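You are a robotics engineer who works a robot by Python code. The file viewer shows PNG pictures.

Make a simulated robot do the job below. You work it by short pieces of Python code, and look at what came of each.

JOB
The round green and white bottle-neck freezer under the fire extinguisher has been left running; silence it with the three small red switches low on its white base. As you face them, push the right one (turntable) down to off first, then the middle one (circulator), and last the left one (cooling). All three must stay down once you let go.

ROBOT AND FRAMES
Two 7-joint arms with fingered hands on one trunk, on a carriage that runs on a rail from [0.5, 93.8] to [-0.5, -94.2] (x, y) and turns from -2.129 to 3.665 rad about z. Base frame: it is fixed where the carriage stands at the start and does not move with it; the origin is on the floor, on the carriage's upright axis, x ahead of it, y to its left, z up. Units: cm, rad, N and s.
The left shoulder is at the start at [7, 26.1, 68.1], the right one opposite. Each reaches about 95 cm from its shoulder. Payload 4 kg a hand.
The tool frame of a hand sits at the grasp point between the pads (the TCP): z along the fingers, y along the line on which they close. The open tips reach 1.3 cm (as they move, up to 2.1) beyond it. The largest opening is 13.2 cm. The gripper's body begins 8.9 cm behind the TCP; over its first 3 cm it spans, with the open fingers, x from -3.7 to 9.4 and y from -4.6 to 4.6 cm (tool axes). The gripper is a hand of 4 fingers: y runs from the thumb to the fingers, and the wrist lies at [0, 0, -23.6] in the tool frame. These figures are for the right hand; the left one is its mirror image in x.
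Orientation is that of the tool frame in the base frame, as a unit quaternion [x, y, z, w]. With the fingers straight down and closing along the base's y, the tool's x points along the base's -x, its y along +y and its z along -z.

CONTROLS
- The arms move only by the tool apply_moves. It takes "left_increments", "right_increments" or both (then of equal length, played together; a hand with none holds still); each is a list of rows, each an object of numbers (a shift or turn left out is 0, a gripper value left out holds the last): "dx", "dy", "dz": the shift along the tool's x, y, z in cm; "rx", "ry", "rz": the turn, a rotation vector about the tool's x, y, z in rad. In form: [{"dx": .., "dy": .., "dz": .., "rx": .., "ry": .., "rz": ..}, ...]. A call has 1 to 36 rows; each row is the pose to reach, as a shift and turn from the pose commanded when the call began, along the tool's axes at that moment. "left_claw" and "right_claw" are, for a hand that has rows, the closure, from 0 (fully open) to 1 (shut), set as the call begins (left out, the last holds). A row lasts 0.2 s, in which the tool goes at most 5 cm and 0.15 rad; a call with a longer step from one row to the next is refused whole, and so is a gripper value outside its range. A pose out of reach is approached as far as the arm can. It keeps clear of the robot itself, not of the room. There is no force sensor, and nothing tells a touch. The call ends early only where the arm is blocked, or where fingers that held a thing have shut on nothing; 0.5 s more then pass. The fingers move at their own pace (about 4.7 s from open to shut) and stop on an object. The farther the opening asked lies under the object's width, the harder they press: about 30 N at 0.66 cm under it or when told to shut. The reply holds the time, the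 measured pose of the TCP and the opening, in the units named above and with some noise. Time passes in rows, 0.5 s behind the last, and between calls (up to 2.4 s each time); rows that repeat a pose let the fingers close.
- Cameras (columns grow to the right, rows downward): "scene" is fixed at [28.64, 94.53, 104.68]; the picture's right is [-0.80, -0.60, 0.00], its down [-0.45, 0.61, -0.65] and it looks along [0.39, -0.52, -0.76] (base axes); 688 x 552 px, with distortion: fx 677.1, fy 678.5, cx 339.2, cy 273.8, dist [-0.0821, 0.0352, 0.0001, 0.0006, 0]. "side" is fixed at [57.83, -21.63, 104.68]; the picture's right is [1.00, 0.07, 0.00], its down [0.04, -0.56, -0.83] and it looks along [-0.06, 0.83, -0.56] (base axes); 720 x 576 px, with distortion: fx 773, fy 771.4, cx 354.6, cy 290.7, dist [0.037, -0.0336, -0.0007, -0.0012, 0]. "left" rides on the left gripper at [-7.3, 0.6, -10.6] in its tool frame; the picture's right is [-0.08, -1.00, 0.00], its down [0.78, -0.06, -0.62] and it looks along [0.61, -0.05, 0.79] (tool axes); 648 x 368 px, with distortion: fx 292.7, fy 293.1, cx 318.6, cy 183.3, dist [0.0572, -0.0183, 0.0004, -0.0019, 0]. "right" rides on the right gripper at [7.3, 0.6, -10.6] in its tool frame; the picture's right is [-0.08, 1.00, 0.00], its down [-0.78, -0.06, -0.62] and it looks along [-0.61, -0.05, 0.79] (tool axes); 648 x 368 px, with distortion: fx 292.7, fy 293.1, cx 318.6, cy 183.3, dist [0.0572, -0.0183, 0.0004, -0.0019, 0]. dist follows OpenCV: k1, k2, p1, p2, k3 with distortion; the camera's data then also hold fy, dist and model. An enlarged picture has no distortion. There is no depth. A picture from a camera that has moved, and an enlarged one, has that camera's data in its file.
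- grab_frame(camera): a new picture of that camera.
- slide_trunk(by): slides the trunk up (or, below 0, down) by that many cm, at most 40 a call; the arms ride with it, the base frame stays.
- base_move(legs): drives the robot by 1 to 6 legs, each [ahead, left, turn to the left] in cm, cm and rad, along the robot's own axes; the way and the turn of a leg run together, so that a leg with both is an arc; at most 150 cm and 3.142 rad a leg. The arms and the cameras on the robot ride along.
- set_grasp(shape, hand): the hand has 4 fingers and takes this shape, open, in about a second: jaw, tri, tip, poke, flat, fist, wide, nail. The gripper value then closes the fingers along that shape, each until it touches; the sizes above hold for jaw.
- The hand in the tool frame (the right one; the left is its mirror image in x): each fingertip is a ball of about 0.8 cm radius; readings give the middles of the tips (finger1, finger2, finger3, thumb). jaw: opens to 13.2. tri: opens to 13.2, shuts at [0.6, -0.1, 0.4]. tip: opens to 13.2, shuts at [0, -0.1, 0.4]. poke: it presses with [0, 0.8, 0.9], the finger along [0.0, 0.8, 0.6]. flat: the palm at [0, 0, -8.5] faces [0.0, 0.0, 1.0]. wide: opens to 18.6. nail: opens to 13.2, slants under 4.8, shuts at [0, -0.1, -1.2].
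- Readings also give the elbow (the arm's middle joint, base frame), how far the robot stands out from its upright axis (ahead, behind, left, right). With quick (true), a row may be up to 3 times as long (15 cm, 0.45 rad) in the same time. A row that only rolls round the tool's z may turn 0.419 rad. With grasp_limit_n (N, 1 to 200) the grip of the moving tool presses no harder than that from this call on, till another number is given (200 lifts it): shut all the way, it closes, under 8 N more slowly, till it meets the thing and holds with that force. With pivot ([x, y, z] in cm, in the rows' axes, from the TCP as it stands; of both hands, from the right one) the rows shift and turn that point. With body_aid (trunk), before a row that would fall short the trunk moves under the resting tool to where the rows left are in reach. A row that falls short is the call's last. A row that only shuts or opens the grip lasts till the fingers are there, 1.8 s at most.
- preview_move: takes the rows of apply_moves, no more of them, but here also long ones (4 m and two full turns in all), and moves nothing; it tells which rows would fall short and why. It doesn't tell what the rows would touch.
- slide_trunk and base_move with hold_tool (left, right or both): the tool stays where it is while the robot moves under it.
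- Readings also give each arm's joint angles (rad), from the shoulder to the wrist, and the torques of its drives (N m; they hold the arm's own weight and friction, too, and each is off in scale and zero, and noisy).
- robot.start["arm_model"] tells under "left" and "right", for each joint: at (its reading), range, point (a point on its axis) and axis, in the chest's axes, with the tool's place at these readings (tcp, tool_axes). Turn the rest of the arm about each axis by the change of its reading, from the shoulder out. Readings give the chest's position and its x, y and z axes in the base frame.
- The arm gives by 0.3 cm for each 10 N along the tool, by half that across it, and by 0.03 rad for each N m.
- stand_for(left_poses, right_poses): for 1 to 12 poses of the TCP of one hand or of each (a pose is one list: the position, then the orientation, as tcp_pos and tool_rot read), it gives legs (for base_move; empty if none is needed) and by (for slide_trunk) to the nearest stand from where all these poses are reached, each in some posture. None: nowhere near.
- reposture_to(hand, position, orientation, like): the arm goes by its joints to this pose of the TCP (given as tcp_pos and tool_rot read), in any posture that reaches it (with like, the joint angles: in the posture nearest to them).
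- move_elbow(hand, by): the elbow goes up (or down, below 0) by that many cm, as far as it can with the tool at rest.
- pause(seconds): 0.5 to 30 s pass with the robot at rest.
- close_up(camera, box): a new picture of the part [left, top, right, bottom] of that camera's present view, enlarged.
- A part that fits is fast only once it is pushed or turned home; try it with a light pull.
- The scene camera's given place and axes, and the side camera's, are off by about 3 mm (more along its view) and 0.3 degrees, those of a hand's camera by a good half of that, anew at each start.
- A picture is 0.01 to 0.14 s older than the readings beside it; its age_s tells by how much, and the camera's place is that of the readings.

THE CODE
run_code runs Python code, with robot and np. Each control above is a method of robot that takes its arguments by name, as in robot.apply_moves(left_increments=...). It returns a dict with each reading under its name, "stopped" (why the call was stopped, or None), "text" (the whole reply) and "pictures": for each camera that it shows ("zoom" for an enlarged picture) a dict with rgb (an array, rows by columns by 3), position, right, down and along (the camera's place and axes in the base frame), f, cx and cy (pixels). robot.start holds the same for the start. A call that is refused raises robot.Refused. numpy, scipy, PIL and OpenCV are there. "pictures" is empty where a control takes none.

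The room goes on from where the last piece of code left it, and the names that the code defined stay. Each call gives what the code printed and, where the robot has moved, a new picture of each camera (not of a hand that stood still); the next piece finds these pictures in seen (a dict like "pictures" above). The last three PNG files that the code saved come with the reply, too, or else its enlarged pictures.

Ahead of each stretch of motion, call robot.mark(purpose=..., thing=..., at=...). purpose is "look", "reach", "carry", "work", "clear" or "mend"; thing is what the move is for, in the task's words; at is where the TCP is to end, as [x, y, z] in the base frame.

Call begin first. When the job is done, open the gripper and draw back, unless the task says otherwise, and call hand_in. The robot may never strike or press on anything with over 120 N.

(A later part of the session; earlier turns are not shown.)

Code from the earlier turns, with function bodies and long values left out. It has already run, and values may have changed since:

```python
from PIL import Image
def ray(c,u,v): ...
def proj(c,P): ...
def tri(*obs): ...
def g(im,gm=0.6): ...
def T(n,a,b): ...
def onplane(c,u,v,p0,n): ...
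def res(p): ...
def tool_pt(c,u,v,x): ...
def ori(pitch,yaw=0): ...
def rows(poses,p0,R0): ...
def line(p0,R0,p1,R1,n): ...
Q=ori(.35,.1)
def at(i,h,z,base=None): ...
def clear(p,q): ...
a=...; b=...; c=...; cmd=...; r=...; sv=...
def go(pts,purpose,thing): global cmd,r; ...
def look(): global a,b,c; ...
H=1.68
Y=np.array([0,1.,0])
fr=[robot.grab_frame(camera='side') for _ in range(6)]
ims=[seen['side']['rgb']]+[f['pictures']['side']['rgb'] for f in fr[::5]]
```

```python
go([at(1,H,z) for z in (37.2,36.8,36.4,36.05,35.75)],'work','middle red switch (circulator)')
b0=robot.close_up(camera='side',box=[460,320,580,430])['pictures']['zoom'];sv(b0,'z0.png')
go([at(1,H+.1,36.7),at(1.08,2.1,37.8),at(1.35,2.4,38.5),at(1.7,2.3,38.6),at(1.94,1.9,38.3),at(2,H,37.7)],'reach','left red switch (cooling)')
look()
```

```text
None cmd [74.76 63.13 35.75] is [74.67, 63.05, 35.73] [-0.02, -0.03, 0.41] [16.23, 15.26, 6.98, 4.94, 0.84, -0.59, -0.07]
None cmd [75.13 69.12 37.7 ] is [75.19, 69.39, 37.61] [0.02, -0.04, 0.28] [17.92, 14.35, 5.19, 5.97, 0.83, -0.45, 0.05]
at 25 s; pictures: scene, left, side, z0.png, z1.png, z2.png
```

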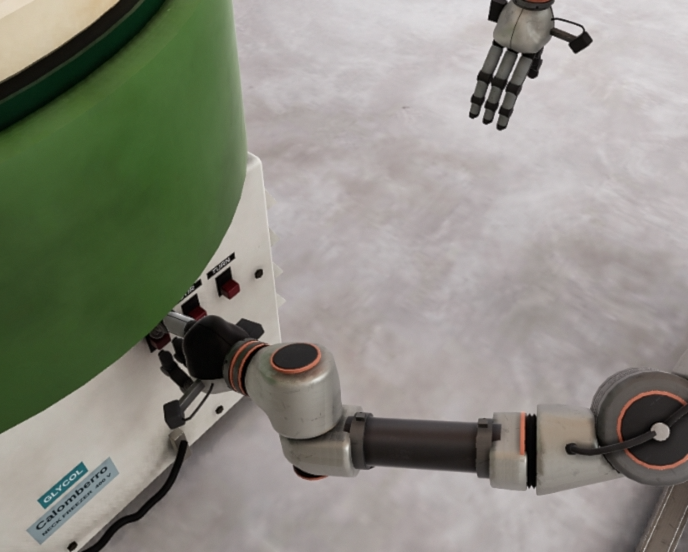

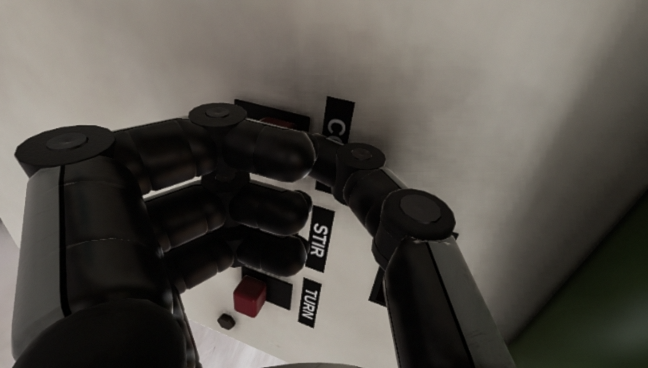

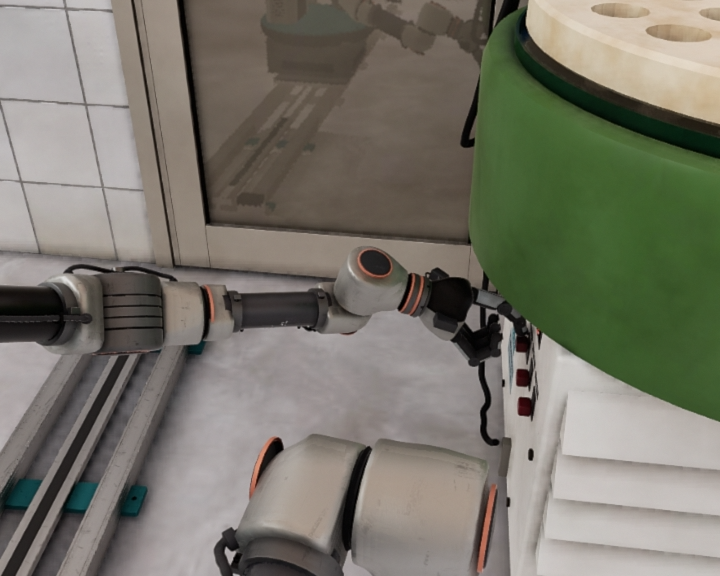

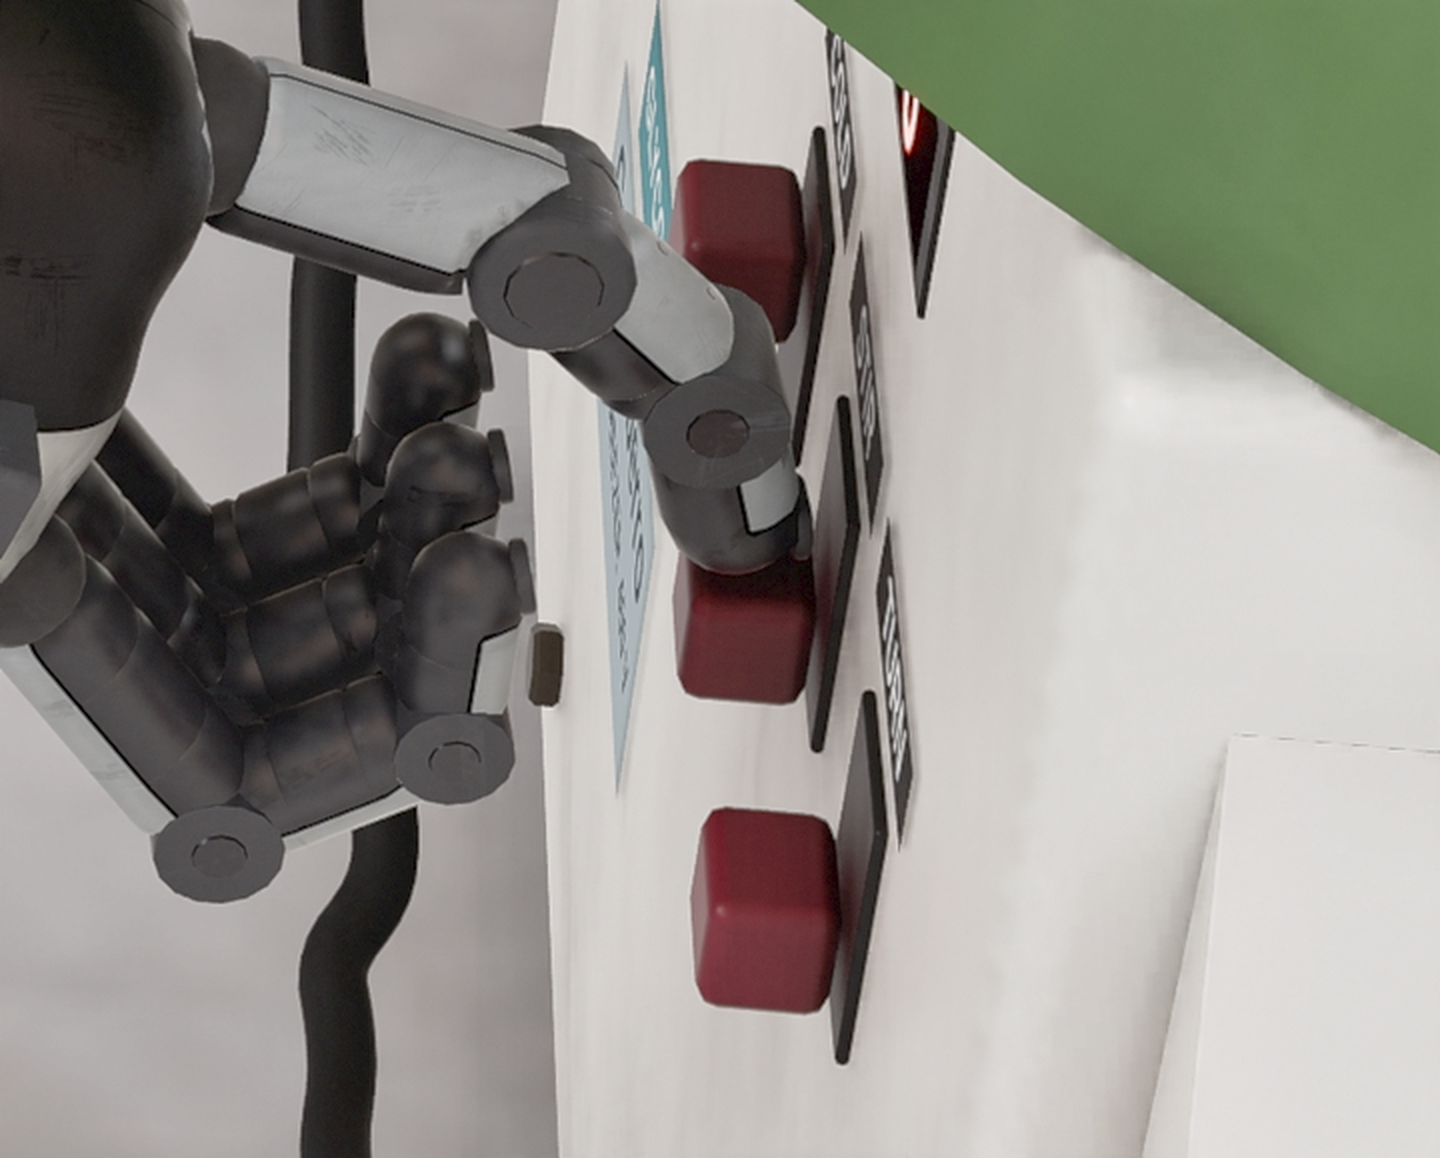

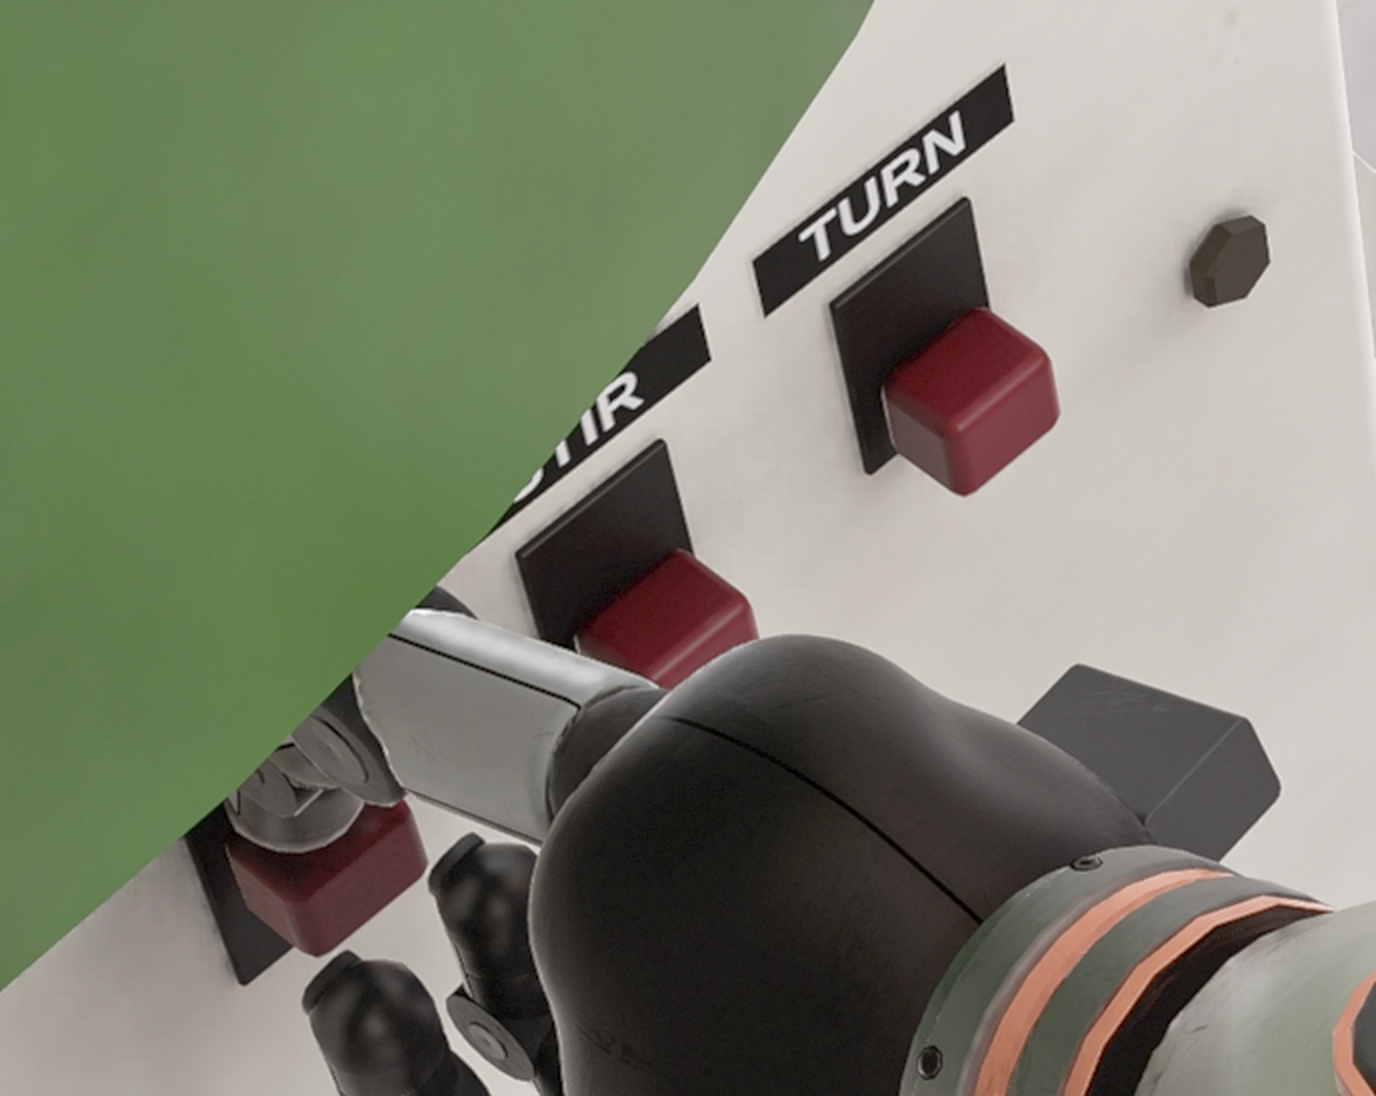

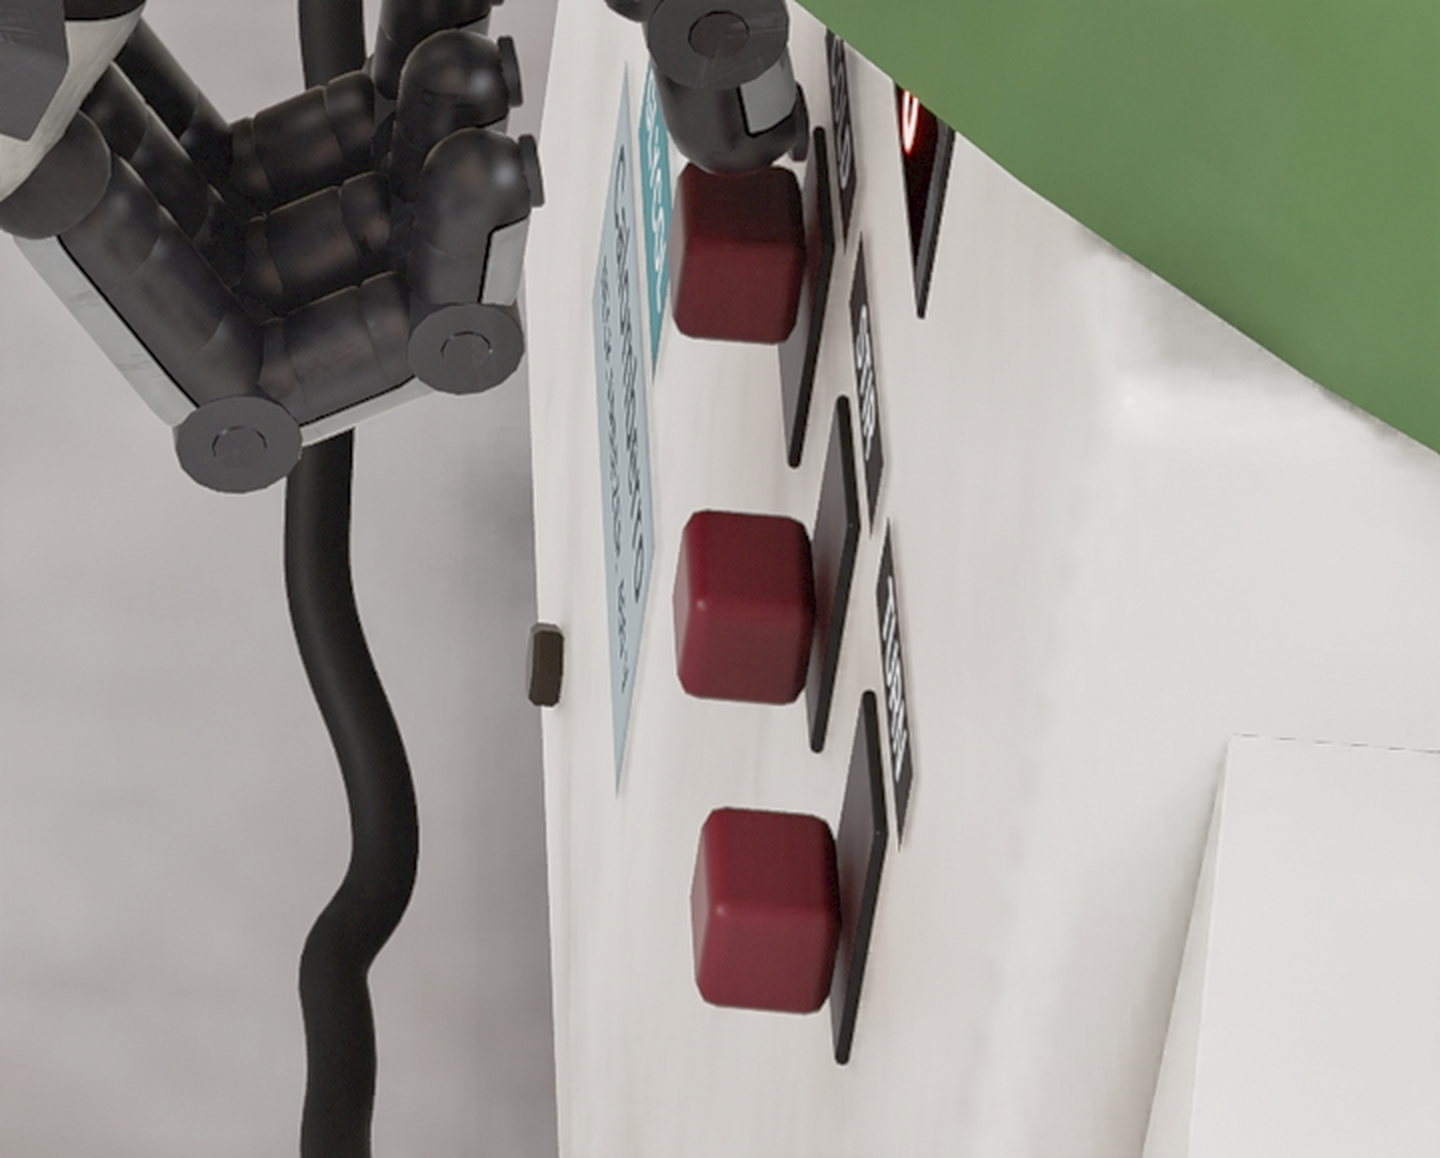

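```python
go([at(1.98,H,z) for z in (37.2,36.8,36.4,36.05,35.75)],'work','left red switch (cooling)')
look()
back=[at(1.98,H+.15,36.5),at(1.95,3,37.5),at(1.8,6,38.4),at(1.55,10,39.2),at(1.25,14,39.9),at(1.0,17.5,40.5),at(.85,19.5,40.8),at(.8,20.3,41)]
print(robot.preview_move(left_increments=rows([(p,Q) for p in back],cmd,Q))['text'],[clear(p,Q) for p in back])
```

```text
None cmd [75.12 69.   35.75] is [75.1, 69.16, 35.72] [0.0, 0.06, 0.47] [16.43, 14.78, 4.49, 5.94, 0.65, -0.38, 0.08]
every row is in reach
left fingertips at the last pose, as now bent (base frame): [[52.5, 65.3, 41.1], [52.6, 63.0, 41.1], [52.7, 60.7, 41.1], [56.5, 63.2, 40.9]] [np.float64(5.2), np.float64(5.0), np.float64(5.1), np.float64(6.2), np.float64(8.6), np.float64(11.6), np.float64(13.5), np.float64(14.2)]
at 27 s; pictures: scene, left, side, z1.png, z2.png
```

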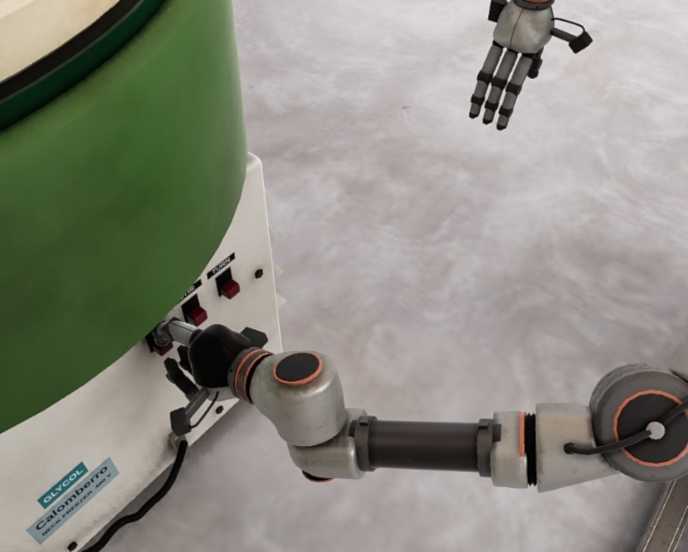

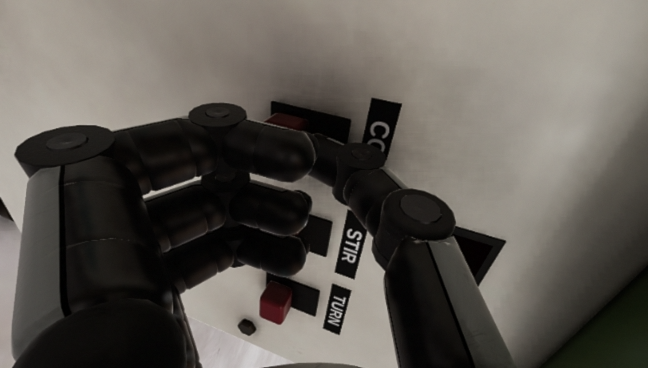

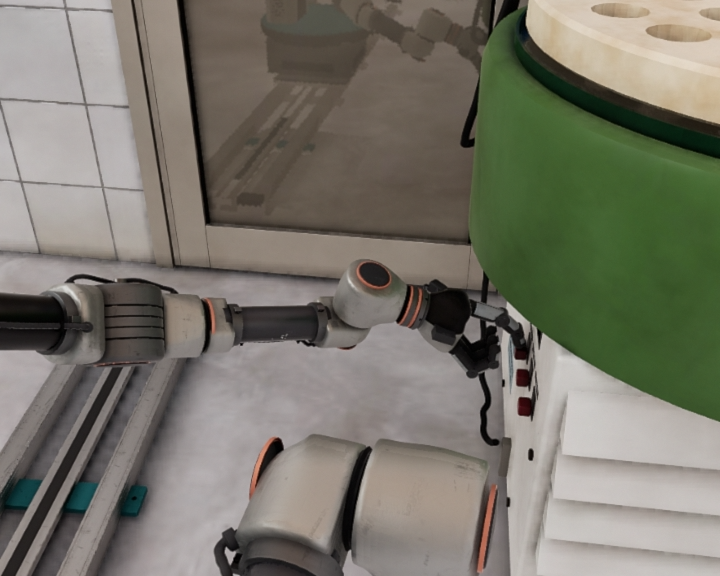

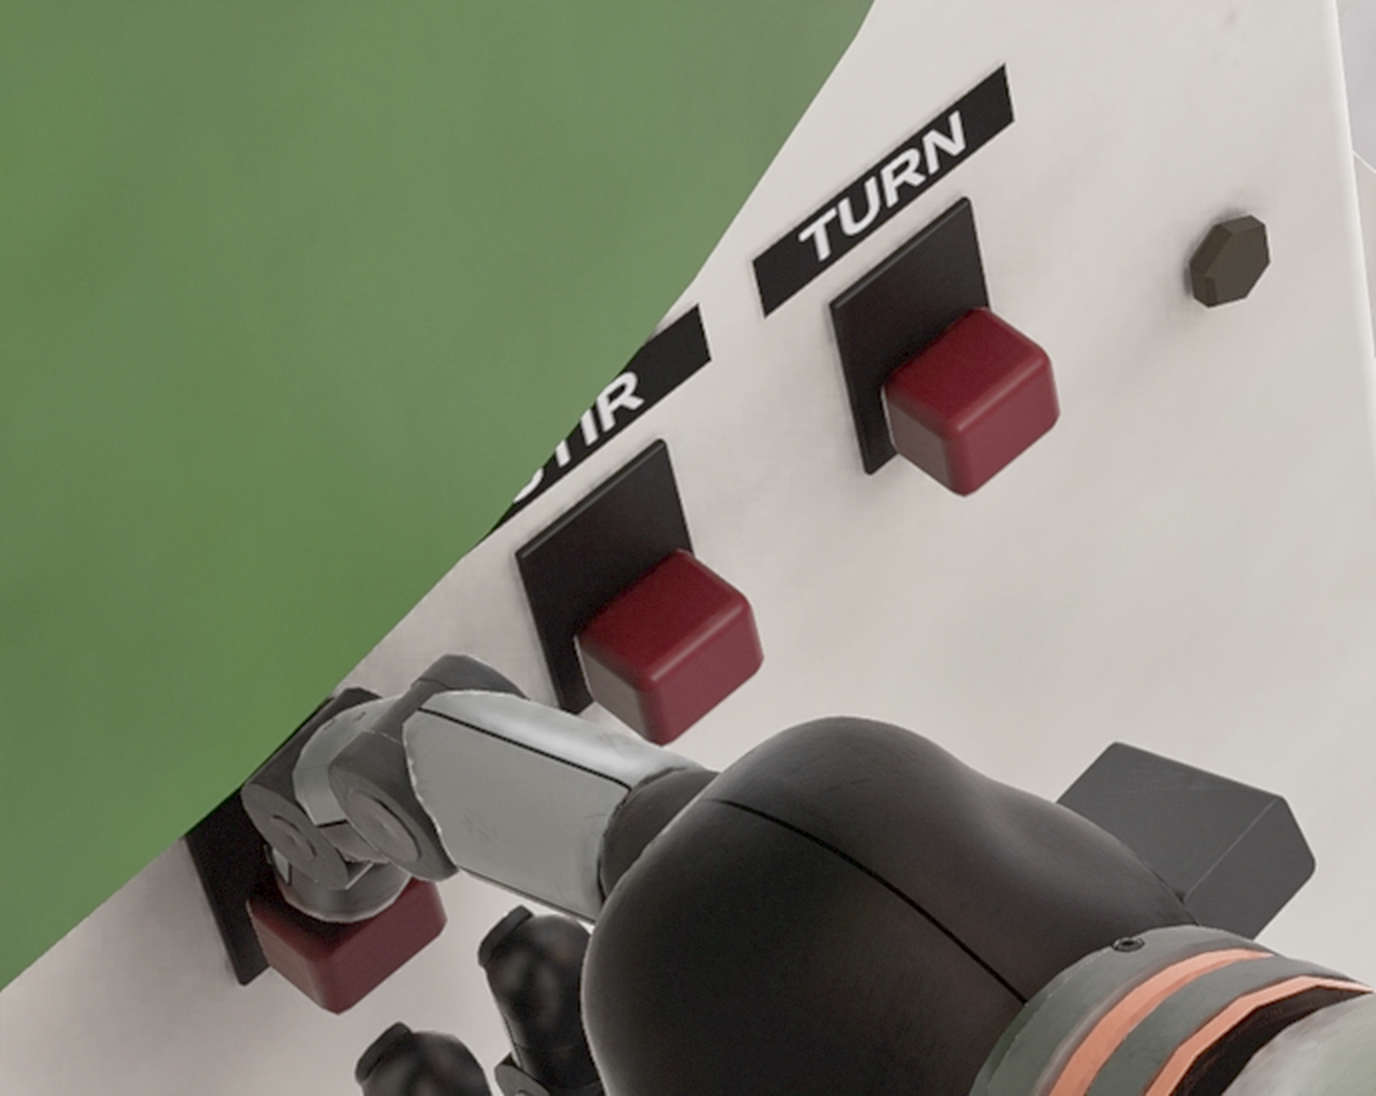

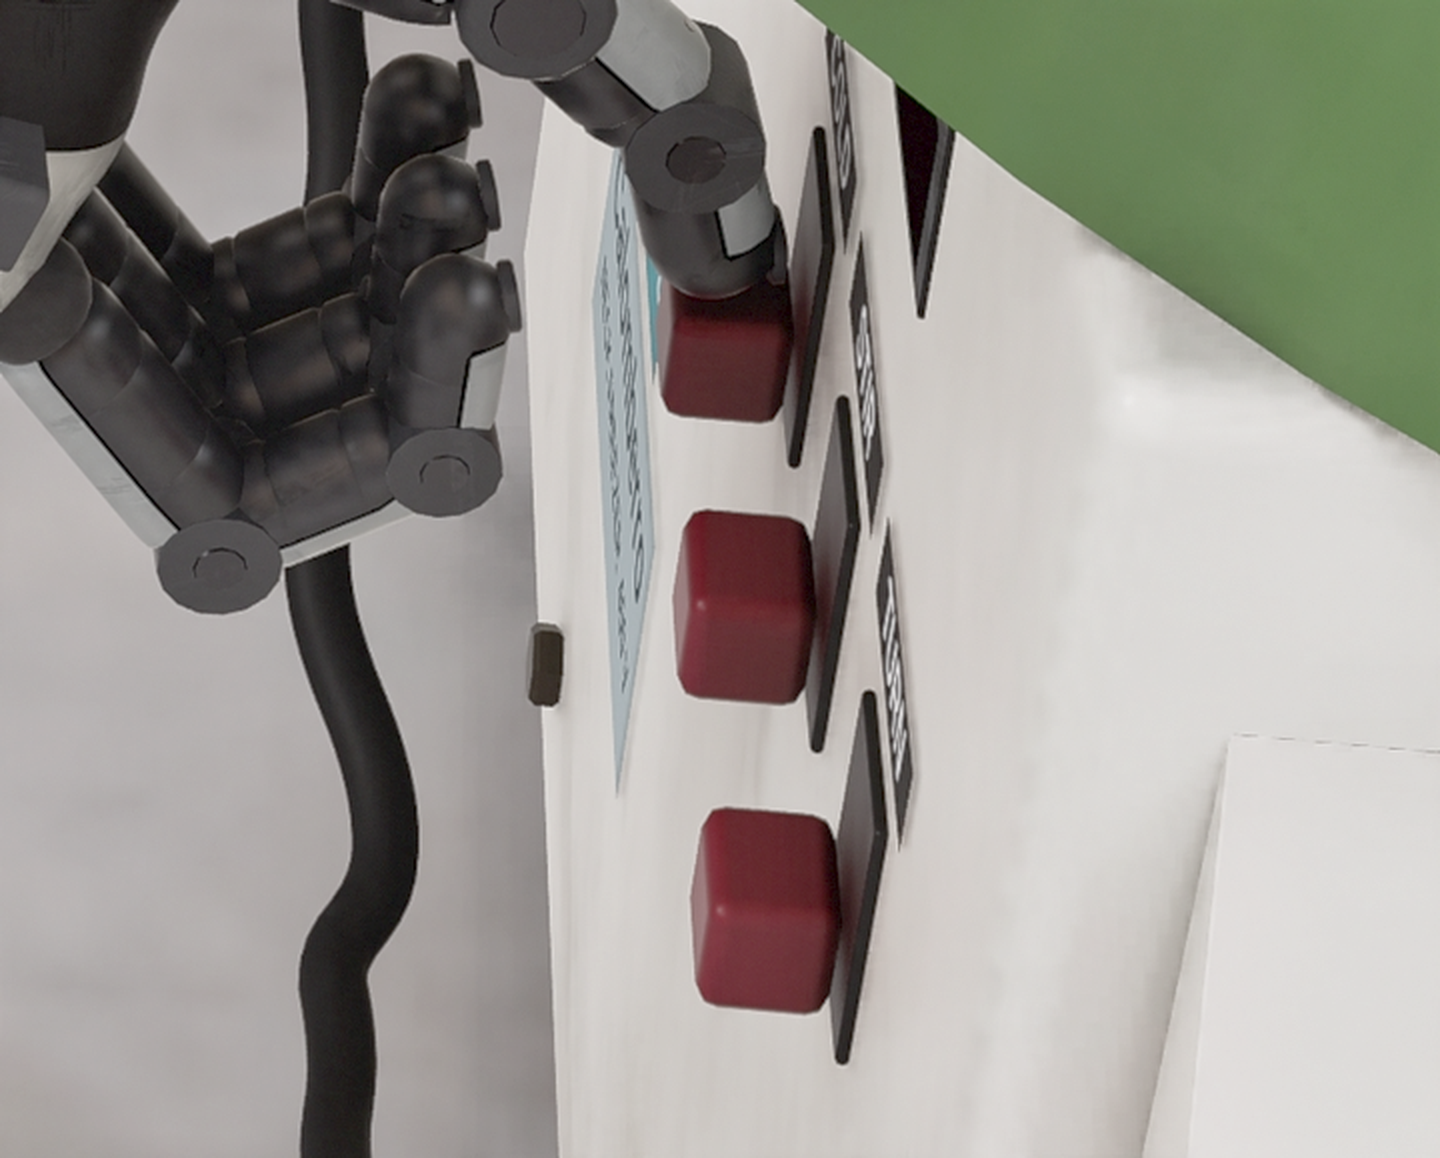

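```python
go(back,'clear','the three red switches')
r=robot.set_grasp(shape='jaw',hand='left');print(r['stopped'],r['left_grip_width'])
look()
```

```text
None cmd [56.1  63.08 41.  ] is [55.97, 63.09, 41.07] [0.0, 0.06, 0.47] [4.72, 14.9, 9.27, 3.66, 0.58, -0.67, -0.03]
None 13.0
at 30 s; pictures: scene, left, side, z1.png, z2.png
```

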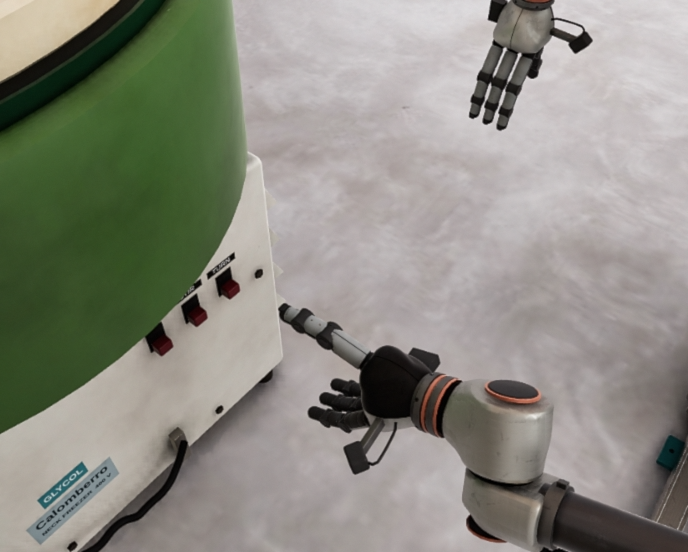

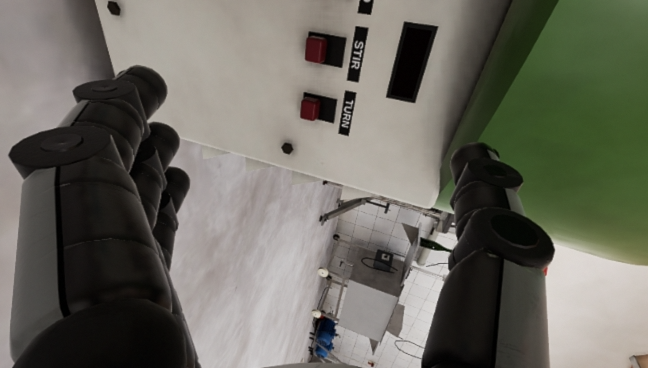

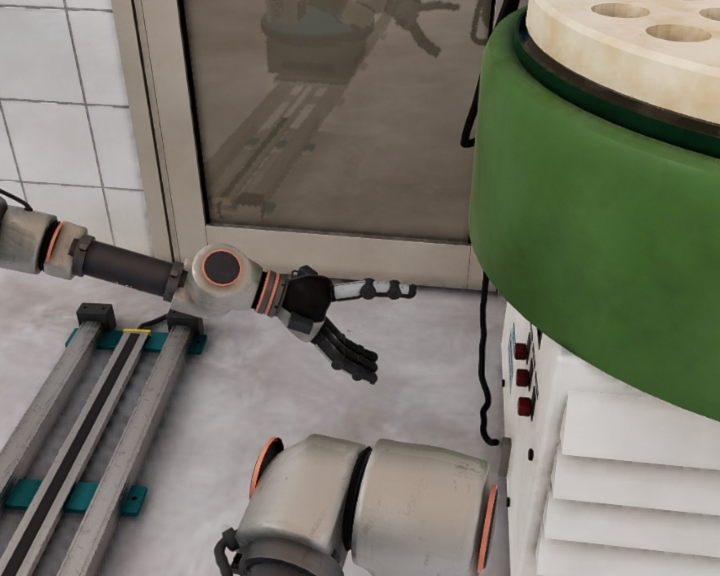

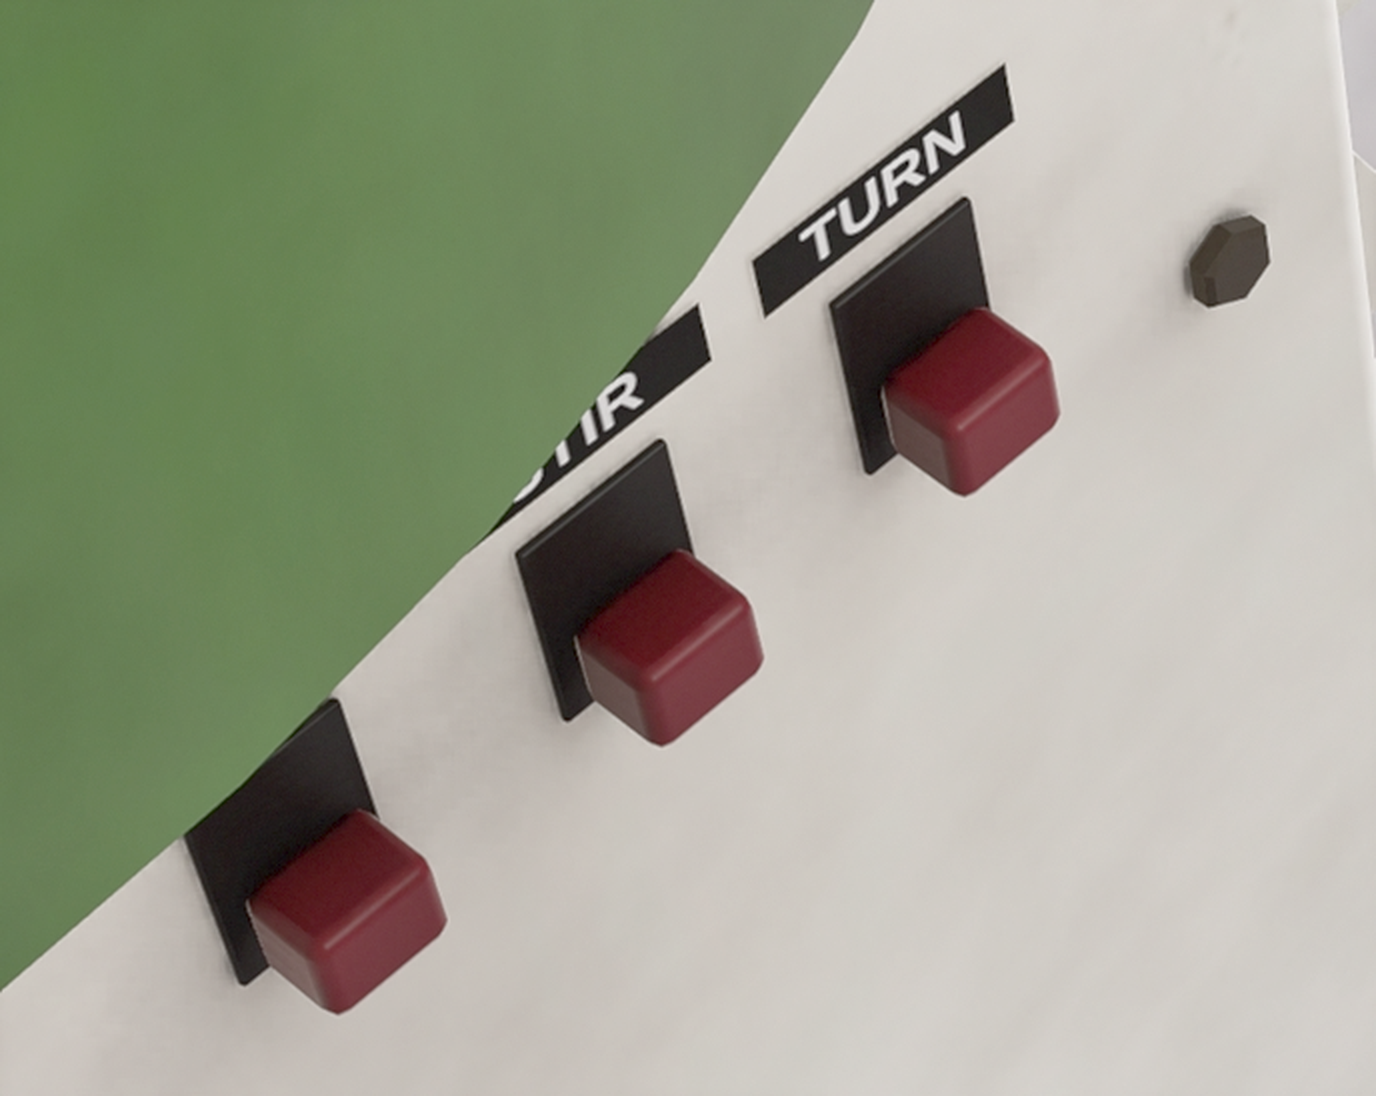

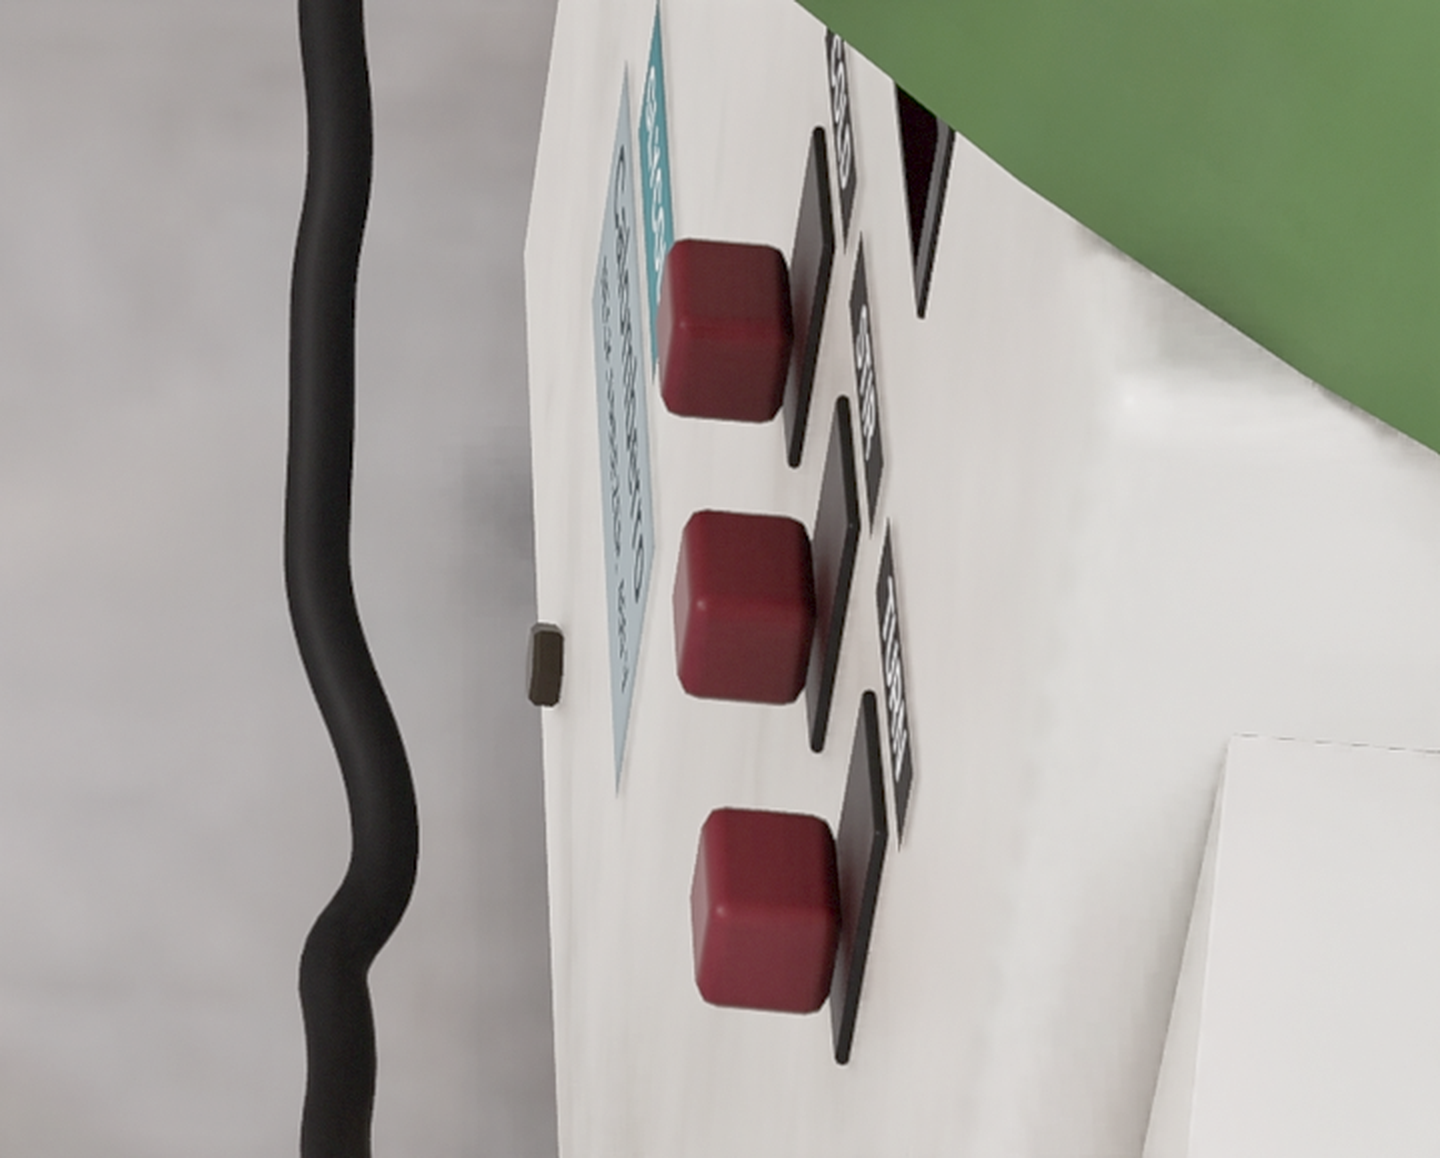

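Request:
hand_in()

```text
Handed in.
```

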